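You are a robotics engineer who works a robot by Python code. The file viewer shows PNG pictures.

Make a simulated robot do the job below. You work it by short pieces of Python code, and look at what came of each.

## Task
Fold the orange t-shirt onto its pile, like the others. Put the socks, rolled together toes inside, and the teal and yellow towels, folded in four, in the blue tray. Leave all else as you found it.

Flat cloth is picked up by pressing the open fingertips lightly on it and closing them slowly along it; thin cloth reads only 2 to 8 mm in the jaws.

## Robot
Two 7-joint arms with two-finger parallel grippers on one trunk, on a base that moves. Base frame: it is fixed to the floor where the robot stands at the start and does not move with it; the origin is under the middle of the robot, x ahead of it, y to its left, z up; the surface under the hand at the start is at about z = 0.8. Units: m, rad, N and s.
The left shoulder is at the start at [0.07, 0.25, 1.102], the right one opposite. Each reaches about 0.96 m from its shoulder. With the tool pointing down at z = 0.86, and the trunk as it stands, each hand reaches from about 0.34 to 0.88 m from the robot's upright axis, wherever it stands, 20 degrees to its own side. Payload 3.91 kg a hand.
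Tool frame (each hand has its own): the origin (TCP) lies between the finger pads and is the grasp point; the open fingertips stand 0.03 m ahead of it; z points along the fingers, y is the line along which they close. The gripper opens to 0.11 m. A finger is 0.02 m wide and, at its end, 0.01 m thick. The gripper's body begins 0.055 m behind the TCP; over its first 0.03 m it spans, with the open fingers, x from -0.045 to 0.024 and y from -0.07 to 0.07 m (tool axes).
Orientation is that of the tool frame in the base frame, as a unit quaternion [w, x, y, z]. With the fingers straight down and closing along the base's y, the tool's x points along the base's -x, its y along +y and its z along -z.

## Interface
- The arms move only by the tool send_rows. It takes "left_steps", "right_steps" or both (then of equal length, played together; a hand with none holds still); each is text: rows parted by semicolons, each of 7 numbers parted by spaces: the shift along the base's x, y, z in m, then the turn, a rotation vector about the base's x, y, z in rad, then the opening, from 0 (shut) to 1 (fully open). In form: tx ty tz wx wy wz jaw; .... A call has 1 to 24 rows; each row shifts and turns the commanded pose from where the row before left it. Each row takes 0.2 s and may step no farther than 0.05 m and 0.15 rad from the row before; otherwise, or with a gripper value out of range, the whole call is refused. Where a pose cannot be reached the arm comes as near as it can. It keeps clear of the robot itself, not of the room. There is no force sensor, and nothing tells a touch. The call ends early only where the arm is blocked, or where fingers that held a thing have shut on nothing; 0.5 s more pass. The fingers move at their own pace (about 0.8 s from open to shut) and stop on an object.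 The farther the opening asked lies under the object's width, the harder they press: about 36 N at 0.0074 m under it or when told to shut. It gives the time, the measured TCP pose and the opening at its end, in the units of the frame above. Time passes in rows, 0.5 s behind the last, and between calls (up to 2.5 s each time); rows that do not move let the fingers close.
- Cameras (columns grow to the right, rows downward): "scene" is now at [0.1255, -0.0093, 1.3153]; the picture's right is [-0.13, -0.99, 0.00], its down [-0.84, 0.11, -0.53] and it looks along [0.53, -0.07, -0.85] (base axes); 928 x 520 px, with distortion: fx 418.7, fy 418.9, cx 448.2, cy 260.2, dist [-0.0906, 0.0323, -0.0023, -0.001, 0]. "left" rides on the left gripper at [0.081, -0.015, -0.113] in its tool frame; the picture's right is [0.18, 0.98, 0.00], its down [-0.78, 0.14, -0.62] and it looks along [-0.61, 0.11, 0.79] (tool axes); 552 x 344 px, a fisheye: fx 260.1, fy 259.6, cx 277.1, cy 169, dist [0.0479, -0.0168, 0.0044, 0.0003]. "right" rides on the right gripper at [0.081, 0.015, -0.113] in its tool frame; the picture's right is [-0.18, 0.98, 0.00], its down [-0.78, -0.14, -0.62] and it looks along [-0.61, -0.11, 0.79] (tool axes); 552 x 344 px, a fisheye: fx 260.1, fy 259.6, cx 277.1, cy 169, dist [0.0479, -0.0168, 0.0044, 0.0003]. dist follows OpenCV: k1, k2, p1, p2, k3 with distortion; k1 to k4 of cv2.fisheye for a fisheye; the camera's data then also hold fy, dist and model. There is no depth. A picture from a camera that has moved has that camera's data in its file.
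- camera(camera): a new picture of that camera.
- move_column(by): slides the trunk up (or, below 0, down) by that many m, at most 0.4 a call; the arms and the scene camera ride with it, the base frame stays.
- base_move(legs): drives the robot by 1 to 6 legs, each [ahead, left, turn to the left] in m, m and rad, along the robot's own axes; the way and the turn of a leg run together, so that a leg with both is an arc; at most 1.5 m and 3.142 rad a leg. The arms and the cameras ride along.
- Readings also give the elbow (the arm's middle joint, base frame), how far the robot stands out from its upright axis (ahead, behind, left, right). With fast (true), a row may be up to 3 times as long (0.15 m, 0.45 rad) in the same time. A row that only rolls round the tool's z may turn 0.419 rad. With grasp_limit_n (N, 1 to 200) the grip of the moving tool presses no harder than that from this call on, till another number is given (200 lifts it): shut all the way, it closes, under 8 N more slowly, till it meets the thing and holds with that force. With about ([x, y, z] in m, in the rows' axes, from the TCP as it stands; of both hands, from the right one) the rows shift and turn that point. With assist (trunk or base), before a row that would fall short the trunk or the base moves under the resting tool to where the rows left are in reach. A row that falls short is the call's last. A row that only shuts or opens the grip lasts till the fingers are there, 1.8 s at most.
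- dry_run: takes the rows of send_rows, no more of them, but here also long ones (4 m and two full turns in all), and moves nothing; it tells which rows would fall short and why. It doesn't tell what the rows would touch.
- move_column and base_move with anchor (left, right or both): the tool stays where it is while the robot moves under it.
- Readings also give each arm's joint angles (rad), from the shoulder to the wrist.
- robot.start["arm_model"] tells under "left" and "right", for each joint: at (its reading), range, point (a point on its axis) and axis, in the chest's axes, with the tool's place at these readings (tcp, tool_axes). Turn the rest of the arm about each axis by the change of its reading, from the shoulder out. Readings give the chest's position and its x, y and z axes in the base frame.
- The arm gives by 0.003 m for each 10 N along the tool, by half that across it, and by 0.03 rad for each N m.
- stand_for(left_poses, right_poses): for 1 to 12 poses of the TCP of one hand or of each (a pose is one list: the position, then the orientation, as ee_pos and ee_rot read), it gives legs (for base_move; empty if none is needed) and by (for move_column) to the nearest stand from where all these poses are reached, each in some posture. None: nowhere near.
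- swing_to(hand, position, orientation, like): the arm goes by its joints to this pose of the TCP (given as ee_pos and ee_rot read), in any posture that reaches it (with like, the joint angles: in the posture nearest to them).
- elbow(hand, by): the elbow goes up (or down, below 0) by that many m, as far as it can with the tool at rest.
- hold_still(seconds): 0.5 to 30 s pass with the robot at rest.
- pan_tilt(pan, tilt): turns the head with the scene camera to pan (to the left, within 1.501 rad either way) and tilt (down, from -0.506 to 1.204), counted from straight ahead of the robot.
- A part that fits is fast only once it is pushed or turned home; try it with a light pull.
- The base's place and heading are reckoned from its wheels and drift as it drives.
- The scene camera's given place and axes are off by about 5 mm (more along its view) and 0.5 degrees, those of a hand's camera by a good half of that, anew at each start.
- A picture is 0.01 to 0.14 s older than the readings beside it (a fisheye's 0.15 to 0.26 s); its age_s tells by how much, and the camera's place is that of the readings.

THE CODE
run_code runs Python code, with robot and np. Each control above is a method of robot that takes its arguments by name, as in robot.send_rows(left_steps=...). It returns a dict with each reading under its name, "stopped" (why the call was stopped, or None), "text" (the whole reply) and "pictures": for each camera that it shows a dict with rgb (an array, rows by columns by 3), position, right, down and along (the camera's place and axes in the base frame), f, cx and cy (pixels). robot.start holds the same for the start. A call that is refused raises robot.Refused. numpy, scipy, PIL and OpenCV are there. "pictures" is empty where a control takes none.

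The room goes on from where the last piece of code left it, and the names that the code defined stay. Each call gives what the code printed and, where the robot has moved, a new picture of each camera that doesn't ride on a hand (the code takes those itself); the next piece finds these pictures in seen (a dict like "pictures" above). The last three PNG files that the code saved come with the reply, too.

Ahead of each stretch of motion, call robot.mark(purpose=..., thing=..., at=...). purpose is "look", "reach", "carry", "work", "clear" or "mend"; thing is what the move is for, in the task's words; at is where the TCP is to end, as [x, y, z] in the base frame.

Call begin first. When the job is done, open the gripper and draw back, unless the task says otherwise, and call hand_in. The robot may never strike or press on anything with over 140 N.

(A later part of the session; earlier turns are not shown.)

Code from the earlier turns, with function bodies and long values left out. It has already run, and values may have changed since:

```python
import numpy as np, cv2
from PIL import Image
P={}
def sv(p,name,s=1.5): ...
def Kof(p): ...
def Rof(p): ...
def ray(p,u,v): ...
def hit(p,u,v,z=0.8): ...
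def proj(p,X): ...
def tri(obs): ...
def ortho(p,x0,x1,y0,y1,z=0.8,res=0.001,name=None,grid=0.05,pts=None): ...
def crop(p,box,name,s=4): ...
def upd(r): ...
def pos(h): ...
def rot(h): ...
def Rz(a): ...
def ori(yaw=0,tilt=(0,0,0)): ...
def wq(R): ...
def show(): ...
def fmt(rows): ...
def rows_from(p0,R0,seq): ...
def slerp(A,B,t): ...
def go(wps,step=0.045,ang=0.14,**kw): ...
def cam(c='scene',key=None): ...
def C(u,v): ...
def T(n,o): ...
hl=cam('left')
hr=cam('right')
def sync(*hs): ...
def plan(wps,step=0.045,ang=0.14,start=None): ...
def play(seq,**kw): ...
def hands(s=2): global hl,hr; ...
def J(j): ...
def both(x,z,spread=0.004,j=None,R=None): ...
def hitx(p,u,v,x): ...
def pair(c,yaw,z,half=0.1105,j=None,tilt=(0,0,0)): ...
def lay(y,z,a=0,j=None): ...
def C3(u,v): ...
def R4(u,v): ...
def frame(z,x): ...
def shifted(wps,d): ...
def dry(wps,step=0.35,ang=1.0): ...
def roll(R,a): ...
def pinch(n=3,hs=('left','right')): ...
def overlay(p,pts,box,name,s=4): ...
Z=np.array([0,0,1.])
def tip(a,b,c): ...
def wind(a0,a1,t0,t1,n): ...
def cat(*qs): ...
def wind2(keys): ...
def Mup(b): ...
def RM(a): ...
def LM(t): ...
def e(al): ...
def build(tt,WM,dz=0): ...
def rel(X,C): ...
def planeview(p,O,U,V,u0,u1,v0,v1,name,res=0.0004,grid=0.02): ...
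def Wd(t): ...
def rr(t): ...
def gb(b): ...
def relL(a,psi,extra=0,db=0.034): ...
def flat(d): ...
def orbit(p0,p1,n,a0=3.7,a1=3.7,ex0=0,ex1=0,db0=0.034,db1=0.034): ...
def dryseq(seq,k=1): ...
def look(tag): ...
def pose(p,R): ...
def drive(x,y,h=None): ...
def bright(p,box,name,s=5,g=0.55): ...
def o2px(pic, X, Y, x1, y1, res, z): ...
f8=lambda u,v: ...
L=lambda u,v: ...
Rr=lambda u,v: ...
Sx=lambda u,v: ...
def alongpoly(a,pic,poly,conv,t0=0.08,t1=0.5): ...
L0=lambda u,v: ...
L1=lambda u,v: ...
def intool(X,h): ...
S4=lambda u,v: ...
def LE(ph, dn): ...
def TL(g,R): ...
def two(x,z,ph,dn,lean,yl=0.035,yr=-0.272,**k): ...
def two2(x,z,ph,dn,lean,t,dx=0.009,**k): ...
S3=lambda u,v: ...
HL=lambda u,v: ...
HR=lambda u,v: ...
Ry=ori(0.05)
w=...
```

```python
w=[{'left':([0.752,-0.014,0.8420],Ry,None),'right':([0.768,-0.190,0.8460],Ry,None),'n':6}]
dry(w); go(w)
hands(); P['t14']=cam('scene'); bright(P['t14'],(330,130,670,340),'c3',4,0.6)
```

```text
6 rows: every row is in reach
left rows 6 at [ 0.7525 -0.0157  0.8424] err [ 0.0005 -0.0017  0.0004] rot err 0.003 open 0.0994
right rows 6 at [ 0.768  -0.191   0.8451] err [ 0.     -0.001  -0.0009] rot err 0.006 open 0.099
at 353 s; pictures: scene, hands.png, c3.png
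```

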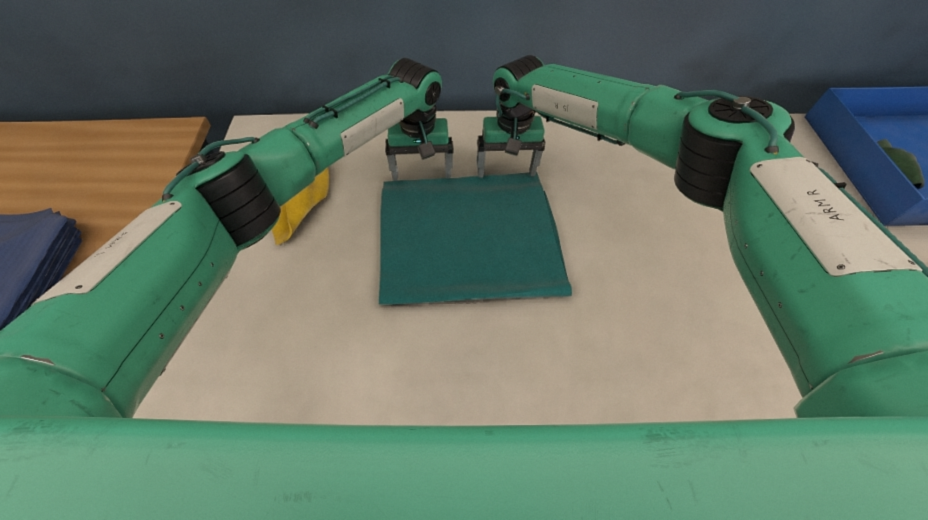

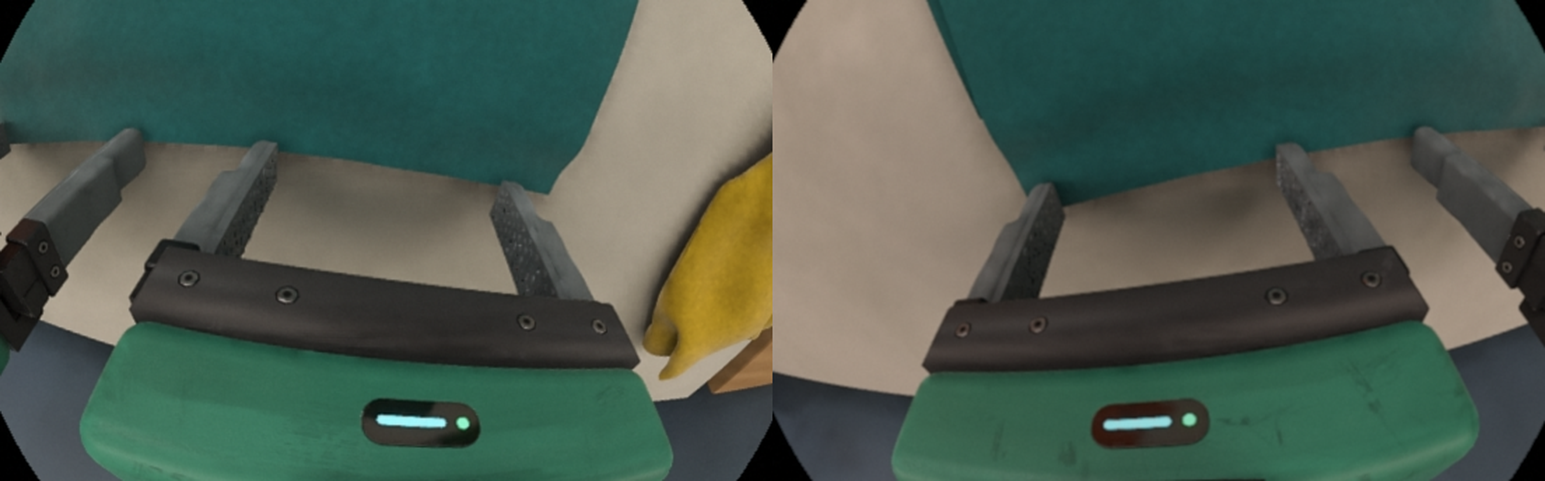

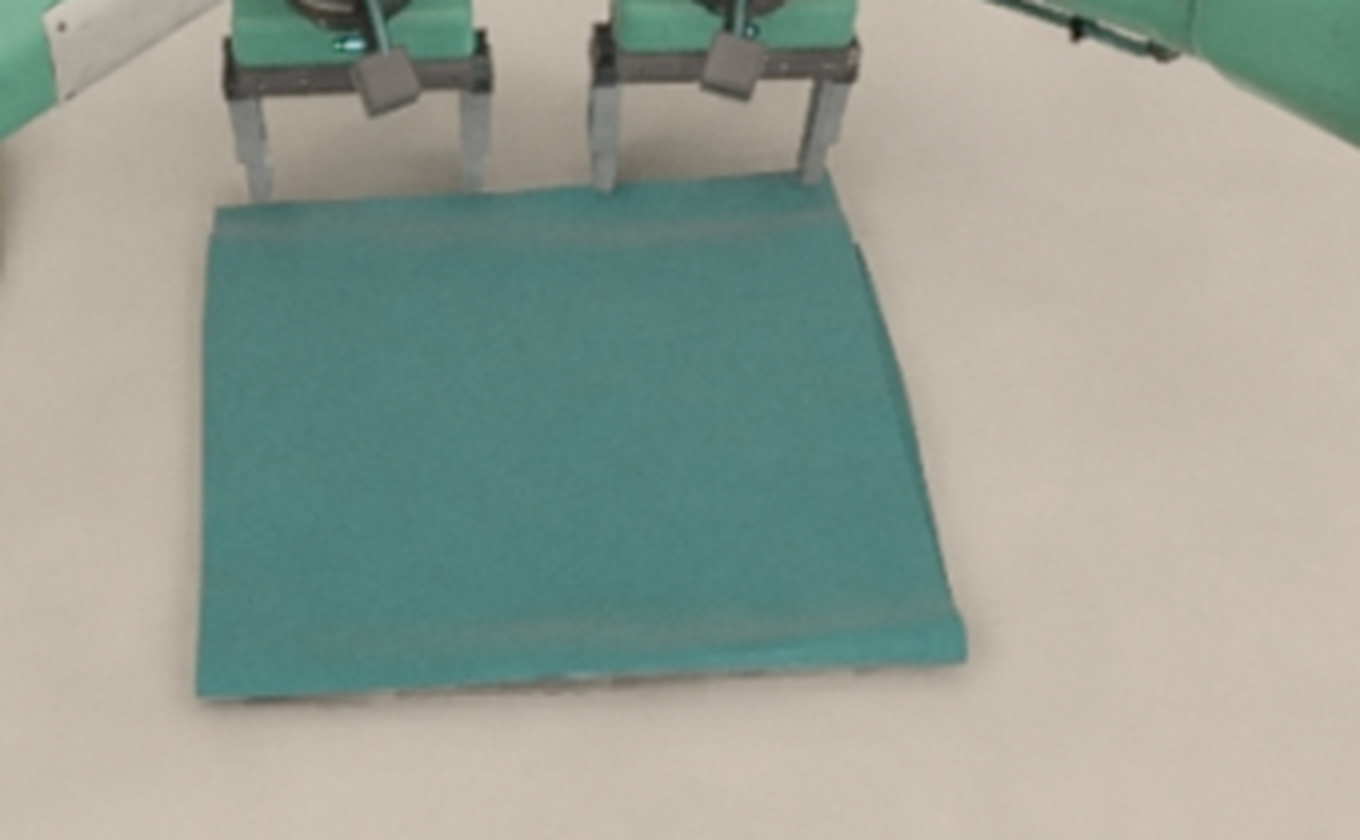

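```python
s=P['t14']; S3=lambda u,v:(s,330+u/4,130+v/4)
for nm,q,z in [('NL',(197,694),.808),('NR',(966,660),.808),('FLt',(216,208),.804),('FRt',(828,170),.804),('FRb',(858,244),.804),('FLstep',(212,240),.808)]: print(nm,np.round(hit(*S3(*q),z),4))
print('hand: FLt',hit(*HL(550,193),0.806),'FRb',hit(*HR(980,118),0.806),'edge R',hit(*HR(1070,205),0.806),hit(*HR(1270,157),0.806))
bright(hl,(330,0,480,160),'c1',6,0.6); bright(hr,(90,0,240,160),'c2',6,0.6)
```

```text
NL [0.461 0.046 0.808]
NR [ 0.4798 -0.2929  0.808 ]
FLt [0.7493 0.0643 0.804 ]
FRt [ 0.7801 -0.2642  0.804 ]
FRb [ 0.7271 -0.2741  0.804 ]
FLstep [0.7231 0.0635 0.808 ]
hand: FLt [0.74044796 0.06448889 0.806     ] FRb [ 0.72432085 -0.27006181  0.806     ] edge R [ 0.77803114 -0.23902707  0.806     ] [ 0.76334771 -0.1388899   0.806     ]
at 353 s; pictures: c1.png, c2.png
```

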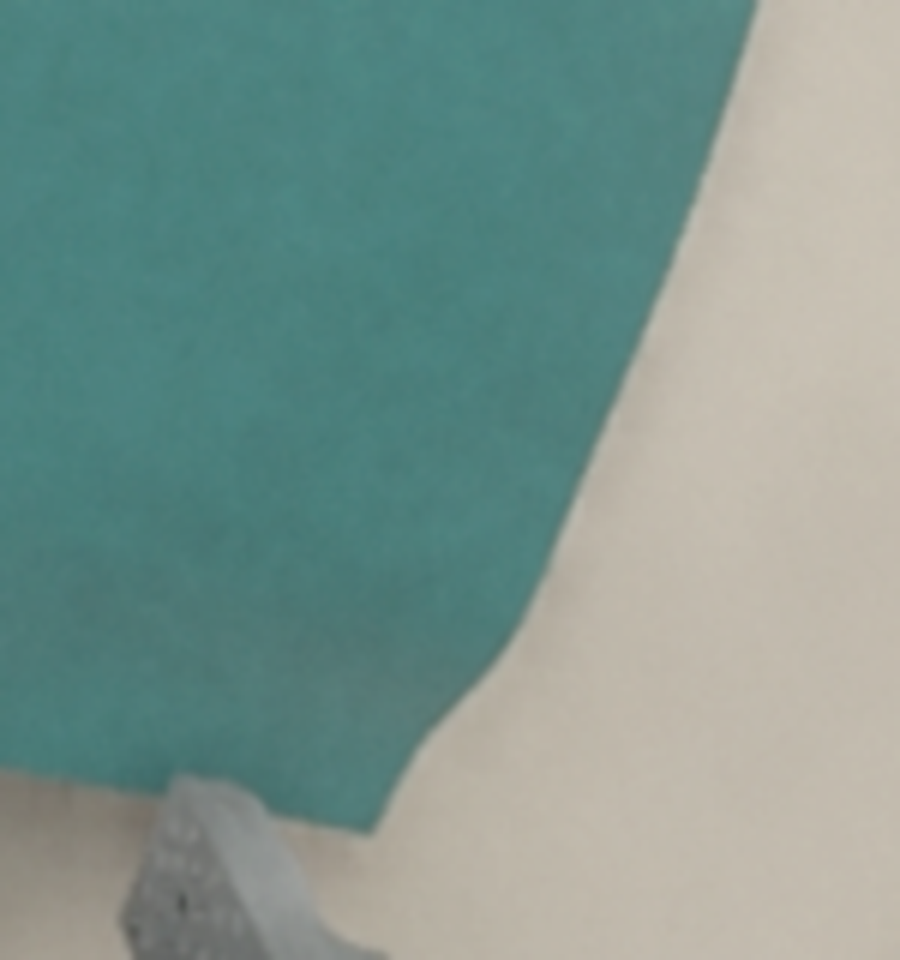

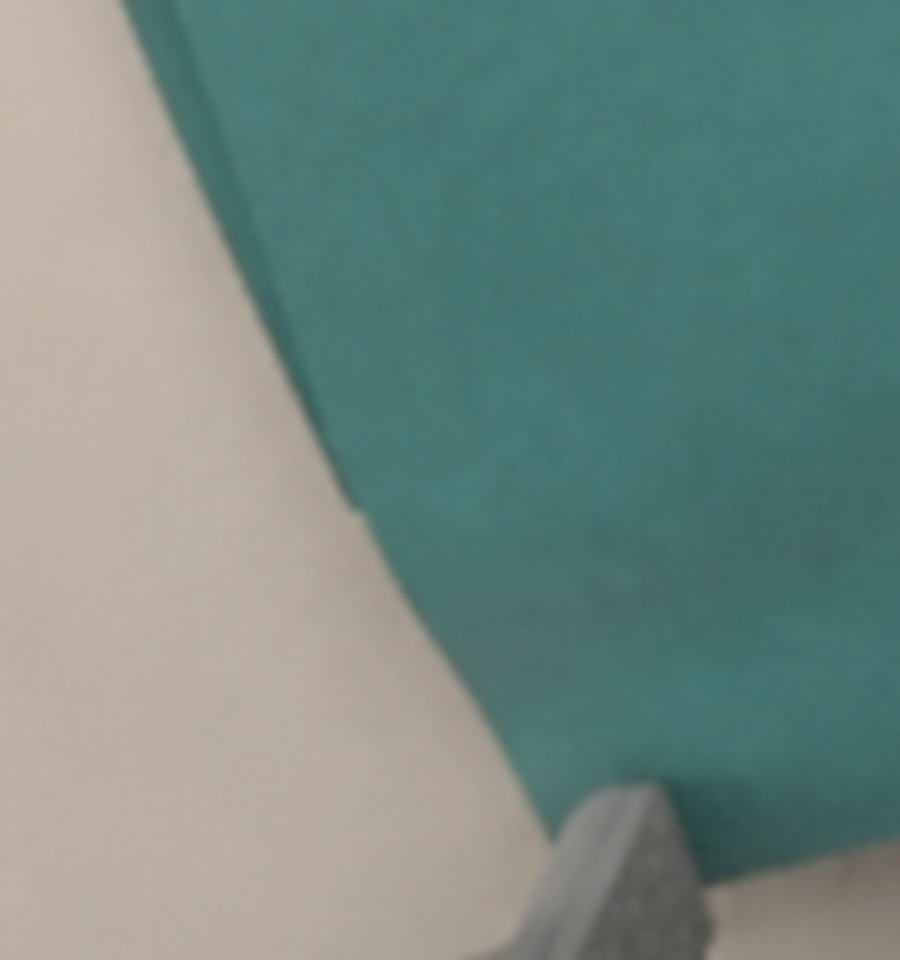

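```python
Ry=ori(0.10); yv=Ry.as_matrix()[:,1]
PL=np.array([0.734,0.034,0.8305]); PR=np.array([0.760,-0.232,0.834])
robot.mark(purpose='mend',thing='teal towel',at=list(PL))
w=[{'left':([0.746,0.0,0.858],Ry,0.6),'right':([0.766,-0.203,0.862],Ry,0.6),'n':2},
   {'left':(PL+0.016*Z,Ry,0.37),'right':(PR+0.016*Z,Ry,0.37),'n':2},{'left':(PL,Ry,0.37),'right':(PR,Ry,0.37),'n':2}]
dry(w); go(w); hands()
```

```text
6 rows: every row is in reach
left rows 6 at [0.734  0.033  0.8334] err [ 0.     -0.001   0.0029] rot err 0.003 open 0.0406
right rows 6 at [ 0.7605 -0.2331  0.8369] err [ 0.0005 -0.0011  0.0029] rot err 0.005 open 0.0403
at 354 s; pictures: scene, hands.png
```

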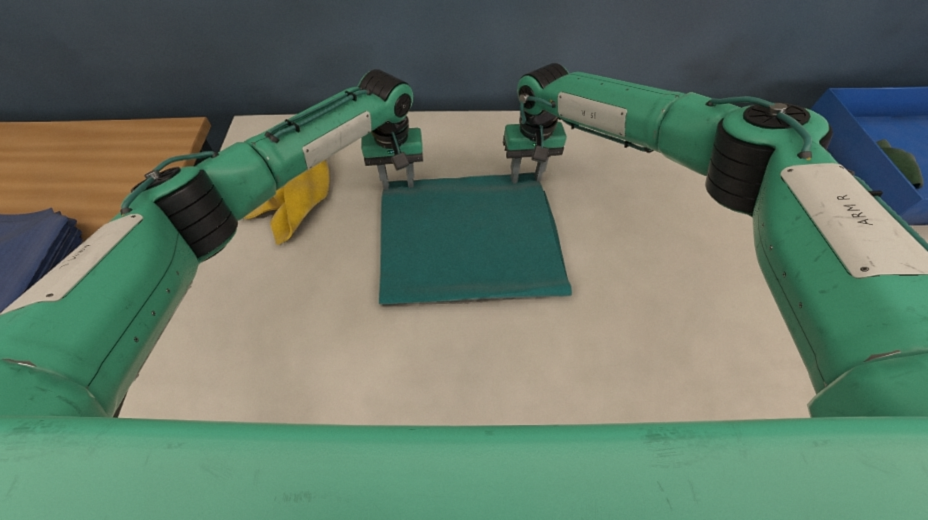

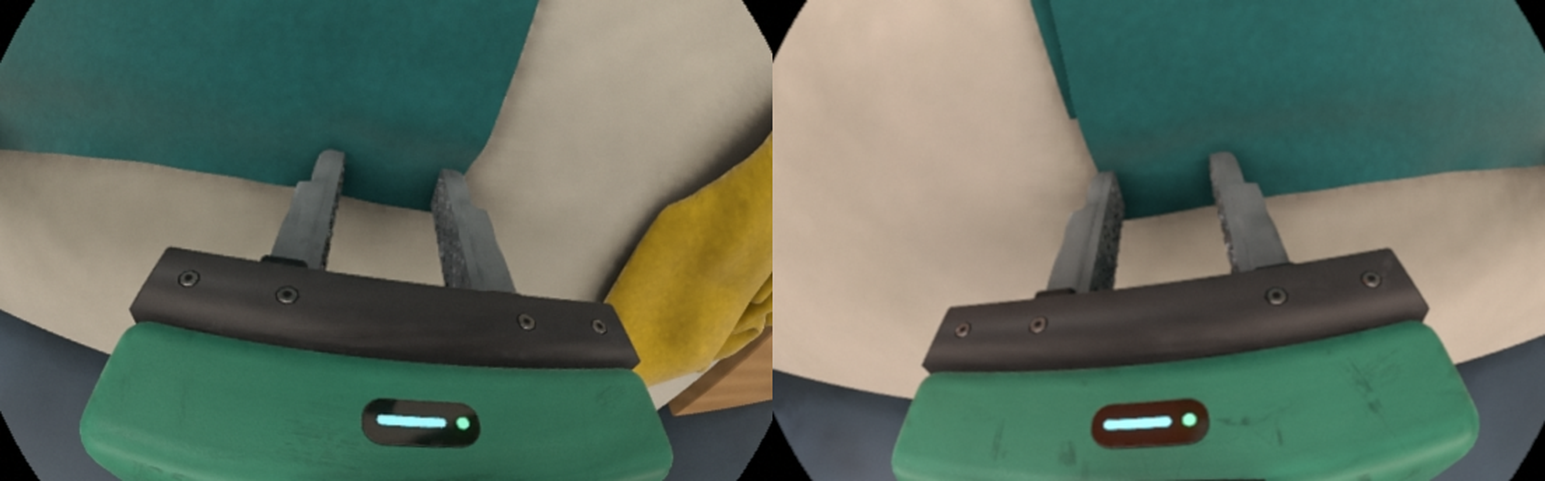

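```python
PL2=PL-0.018*yv; PR2=PR+0.018*yv
robot.mark(purpose='mend',thing='teal towel',at=[0.43,0.0,1.055])
go([{'left':(PL2,Ry,0),'right':(PR2,Ry,0),'n':4},{'left':(PL2,Ry,0),'right':(PR2,Ry,0),'n':1},
    {'left':(PL2+[-0.02,-0.002,0.06],Ry,0),'right':(PR2+[-0.022,-0.002,0.06],Ry,0),'n':2}])
hands(); P['t15']=cam('scene'); bright(P['t15'],(330,110,670,320),'c3',4,0.6)
```

```text
left rows 7 at [0.7156 0.0126 0.891 ] err [-0.0002 -0.0015  0.0005] rot err 0.006 open 0.0042
right rows 7 at [ 0.7357 -0.2173  0.8936] err [-0.0005 -0.0012 -0.0004] rot err 0.006 open 0.0042
at 357 s; pictures: scene, hands.png, c3.png
```

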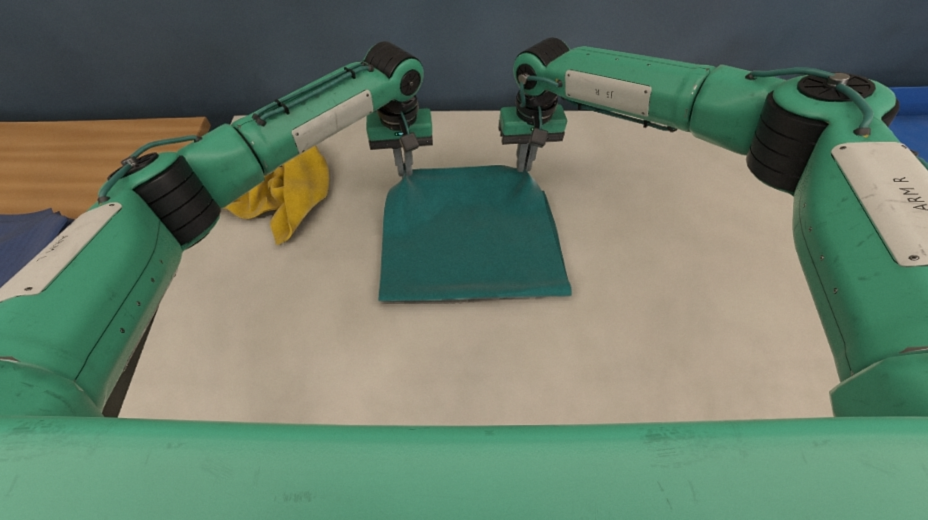

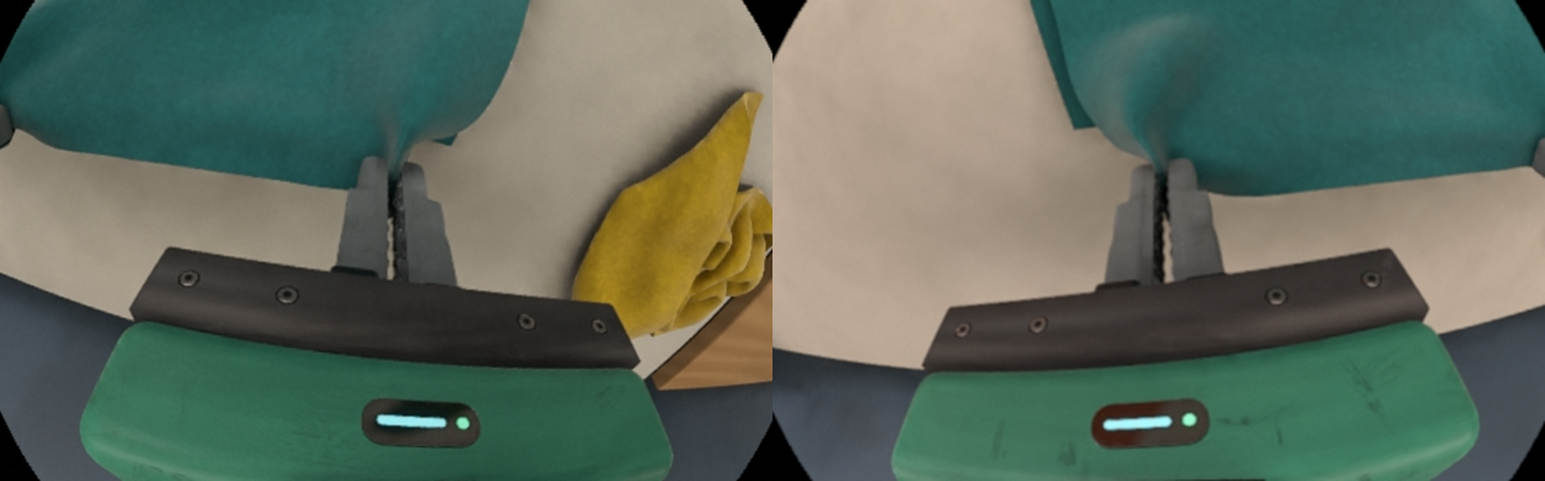

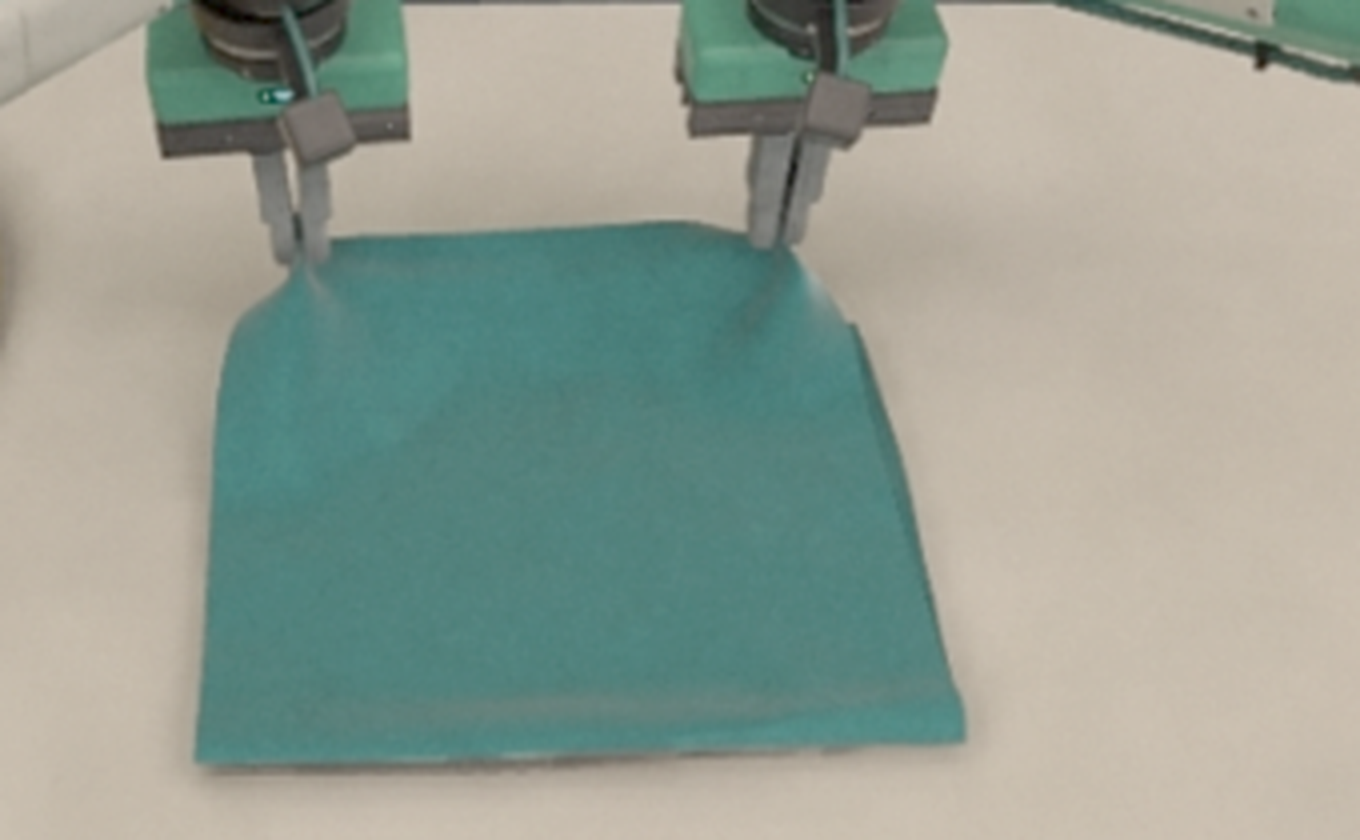

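```python
HS=np.linalg.norm((PL2-PR2)[:2])/2; print(HS)
def side(x,y,z,yaw,pitch=0,j=None,half=None,**k):
    h=HS if half is None else half; v=np.array([-np.sin(yaw),np.cos(yaw),0]); R=ori(yaw,v*pitch); c=np.array([x,y,z])
    return dict({'left':(c+h*v,R,j),'right':(c-h*v+0.0035*Z,R,j)},**k)
w=[side(0.665,-0.106,0.975,0.08,-0.1),side(0.58,-0.112,1.04,0.06,-0.2),side(0.50,-0.118,1.065,0.04,-0.25),side(0.42,-0.123,1.05,0.03,-0.2)]
dry(w); 
```

```text
0.11563389649085644
4 rows: every row is in reach
at 357 s; pictures: scene
```

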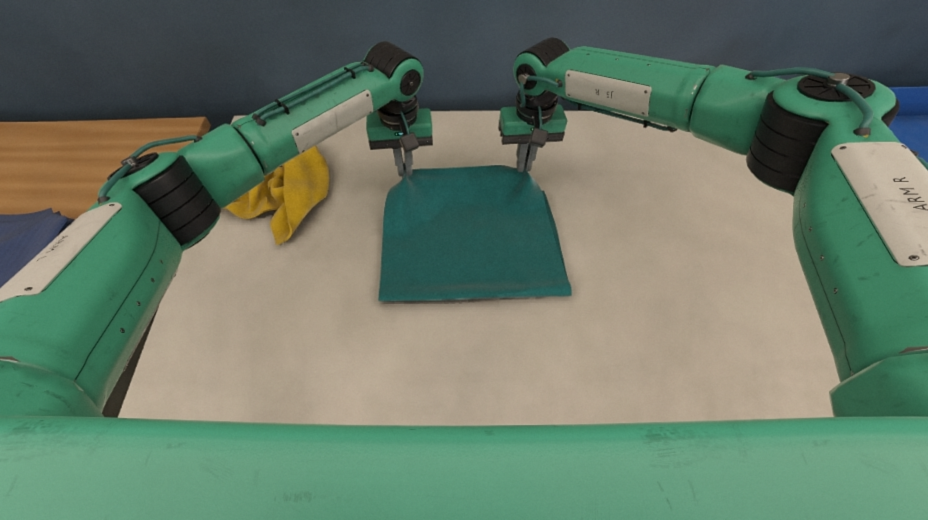

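```python
go(w,step=0.04); hands(); P['t16']=cam('scene'); bright(P['t16'],(330,130,670,380),'c3',4,0.6)
```

```text
left rows 12 at [ 0.4165 -0.0087  1.0508] err [-0.     -0.0013  0.0008] rot err 0.008 open 0.0042
right rows 12 at [ 0.4224 -0.2398  1.0534] err [-0.0011 -0.0012 -0.0001] rot err 0.007 open 0.0042
at 360 s; pictures: scene, hands.png, c3.png
```

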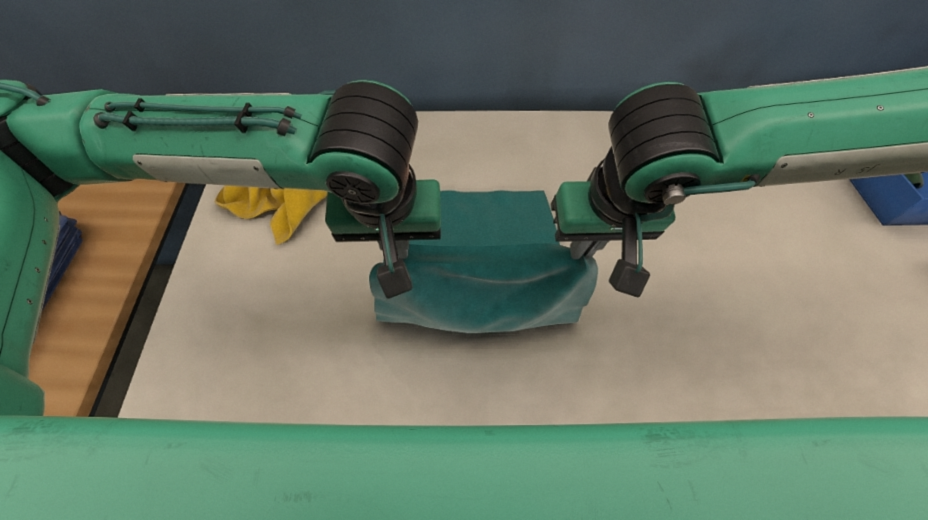

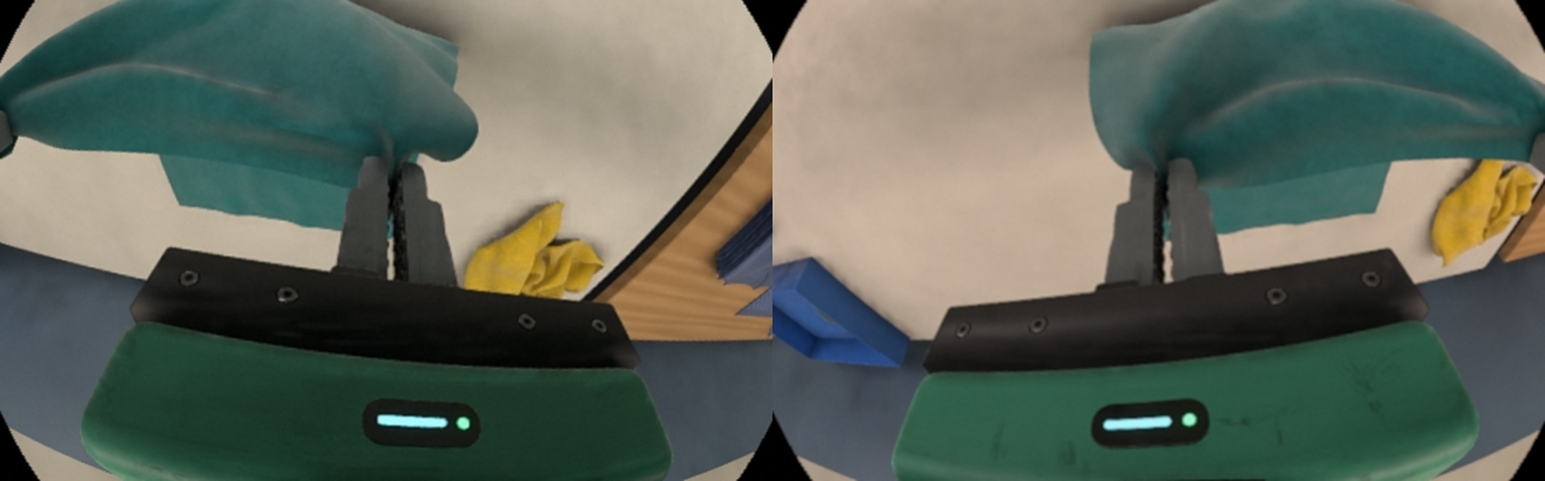

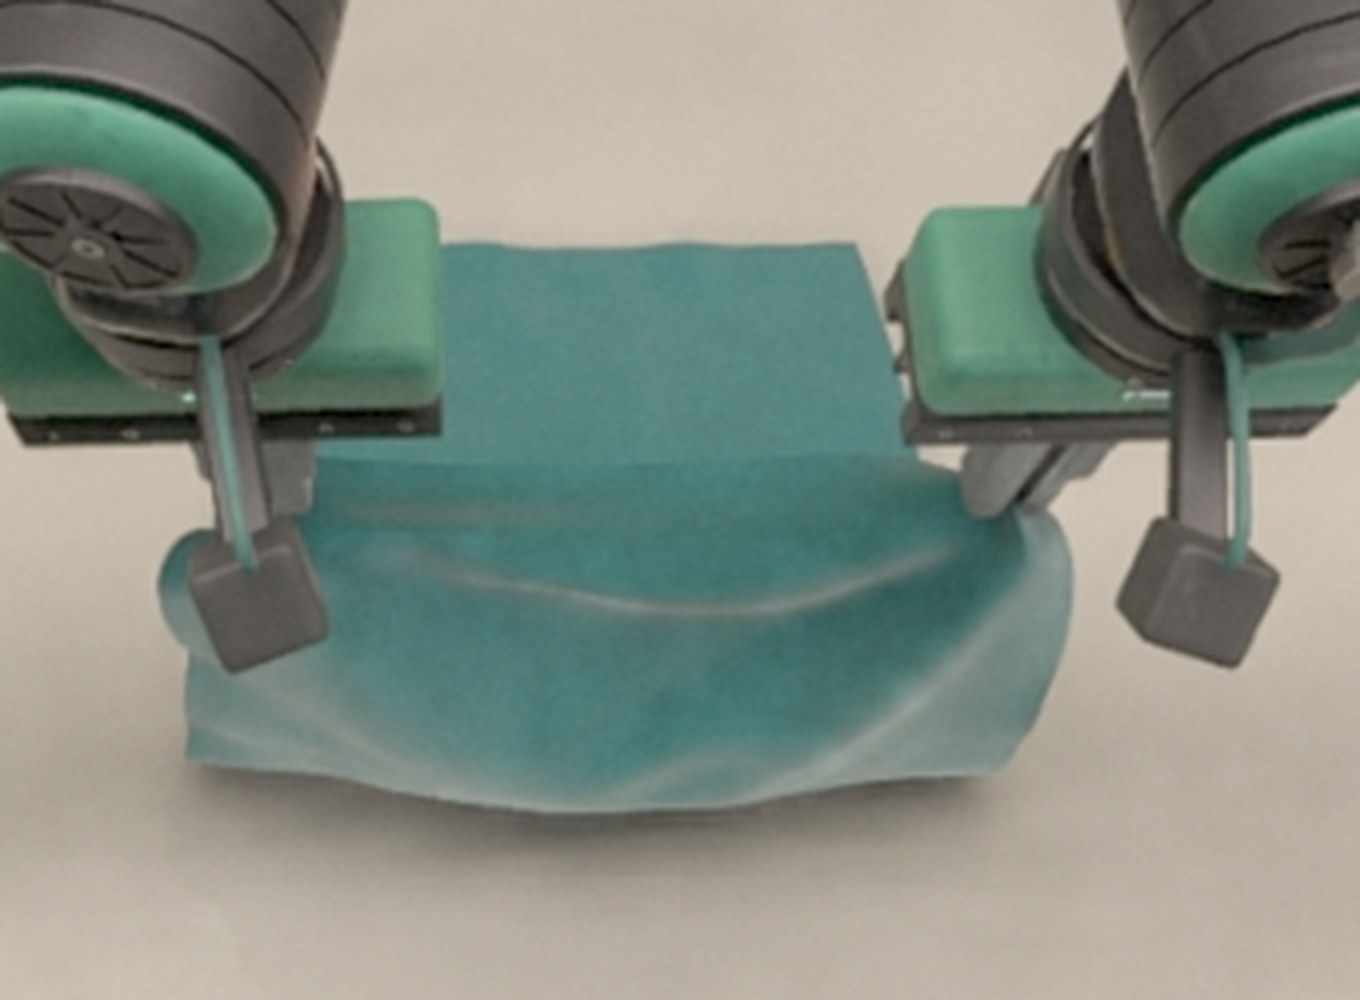

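```python
robot.mark(purpose='mend',thing='teal towel',at=[0.709,0.007,0.842])
w=[side(0.50,-0.12,1.062,0.02,-0.2),side(0.58,-0.116,1.025,0.01,-0.15),side(0.645,-0.112,0.965,0.0,-0.1),side(0.685,-0.109,0.905,-0.01,-0.03,step=0.03),side(0.706,-0.1075,0.843,-0.015,0,step=0.02)]
go(w,step=0.04); hands(); P['t17']=cam('scene'); bright(P['t17'],(330,130,670,340),'c3',4,0.6)
```

```text
left rows 16 at [0.7085 0.0075 0.8434] err [ 0.0008 -0.0006  0.0004] rot err 0.006 open 0.0042
right rows 16 at [ 0.7042 -0.2236  0.85  ] err [-0.0001 -0.0005  0.0035] rot err 0.009 open 0.0042
at 365 s; pictures: scene, hands.png, c3.png
```

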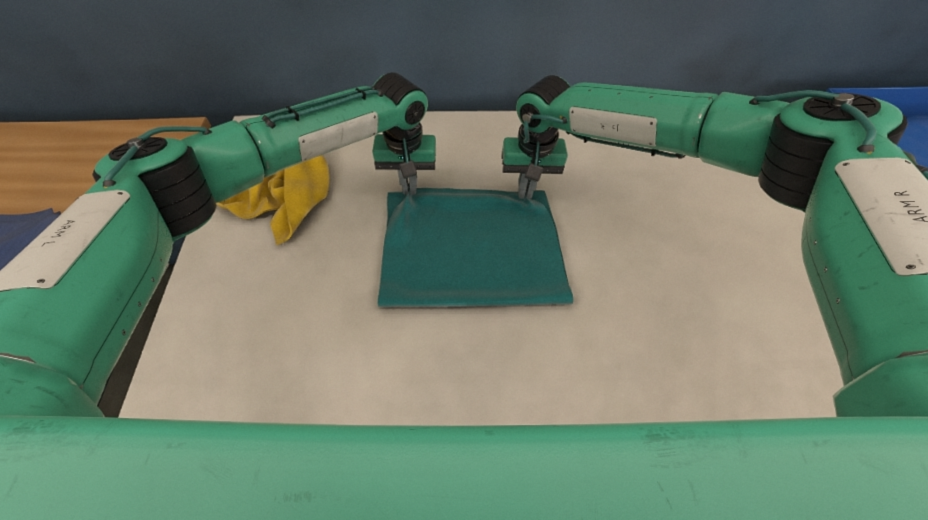

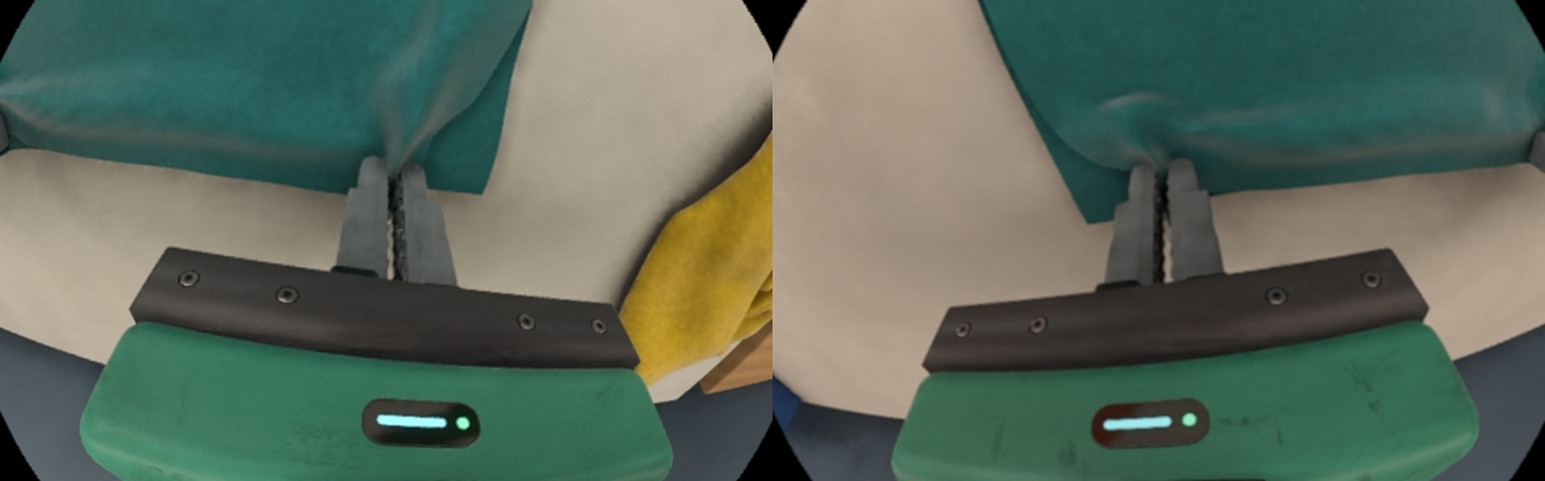

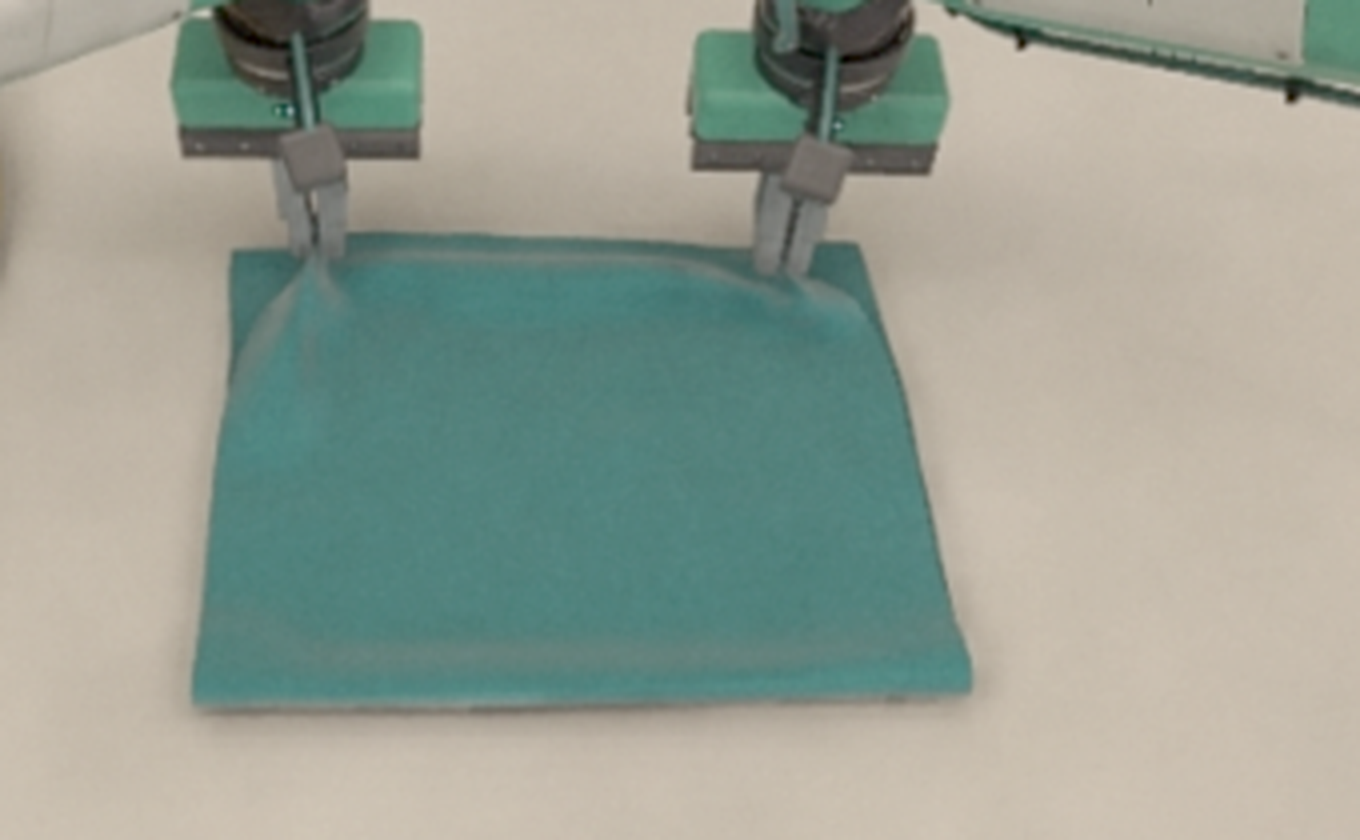

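```python
bright(hl,(230,20,400,160),'c1',6,0.5); bright(hr,(170,30,340,170),'c2',6,0.5)
bright(P['t17'],(378,175,430,225),'c3',14,0.5); bright(P['t17'],(505,175,560,225),'c4',14,0.5)
a=Image.open('c3.png');b=Image.open('c4.png');o=Image.new('RGB',(a.width+b.width,a.height));o.paste(a,(0,0));o.paste(b,(a.width,0));o.save('c5.png')
Image.open('c1.png').save('c1.png');Image.open('c2.png').save('c2.png');Image.open('c5.png').save('c5.png')
```

```text
at 365 s; pictures: c1.png, c2.png, c5.png
```

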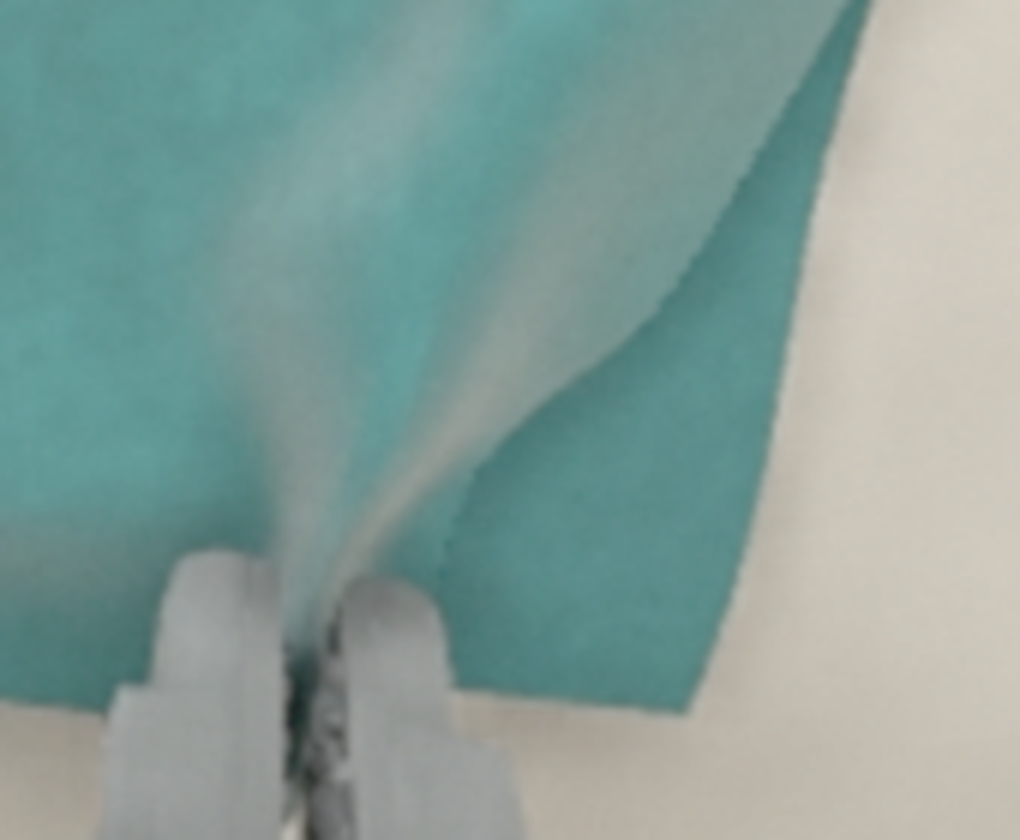

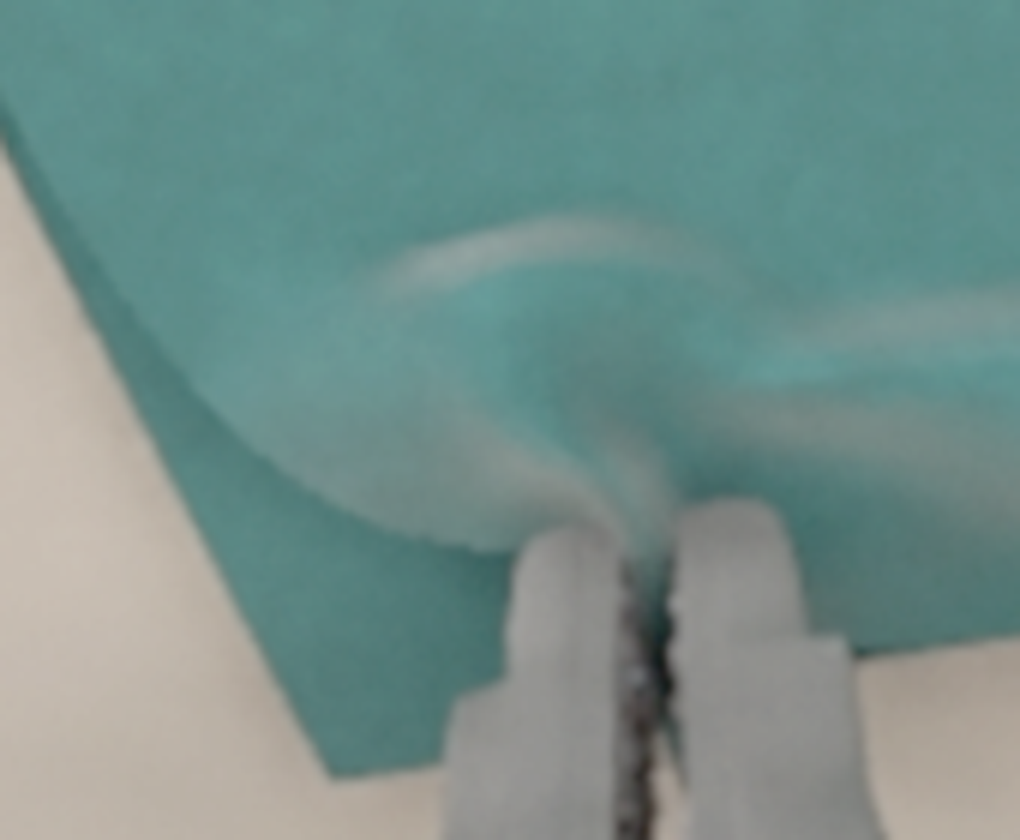

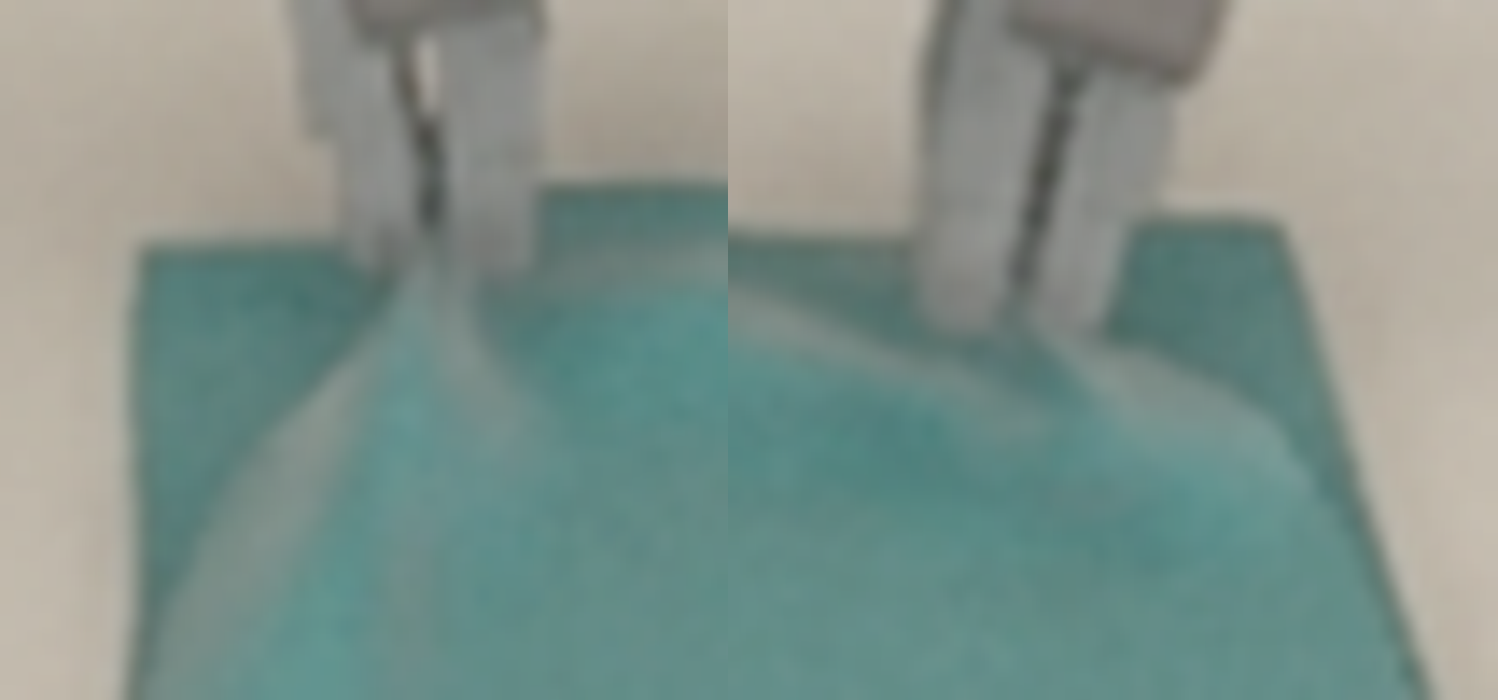

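```python
R0=ori(-0.015); 
def tipR(x,y,z,a):
    R=ori(-0.015,(-a,0,0)); return (np.array([x,y,z])-0.03*R.as_matrix()[:,2],R,0)
w=[{'left':([0.708,0.008,0.840],R0,0.06),'right':tipR(0.706,-0.224,0.83,0.12),'n':1},
   {'left':([0.708,0.026,0.840],R0,0.38),'right':tipR(0.708,-0.226,0.845,0.42),'n':3},
   {'left':([0.706,0.028,0.858],R0,0.40),'right':tipR(0.709,-0.218,0.826,0.40),'n':3},
   {'left':([0.70,0.032,0.88],R0,0.45),'right':tipR(0.709,-0.217,0.817,0.08),'n':3}]
dry(w); go(w); hands(); P['t18']=cam('scene'); bright(P['t18'],(330,130,670,340),'c3',4,0.6); bright(hr,(170,30,340,170),'c2',6,0.5)
```

```text
10 rows: every row is in reach
left rows 10 at [0.7011 0.0311 0.8809] err [ 0.0011 -0.0009  0.0009] rot err 0.005 open 0.0502
right rows 10 at [ 0.7089 -0.2163  0.8479] err [-0.0001 -0.0017  0.001 ] rot err 0.006 open 0.004
at 368 s; pictures: scene, hands.png, c3.png, c2.png
```

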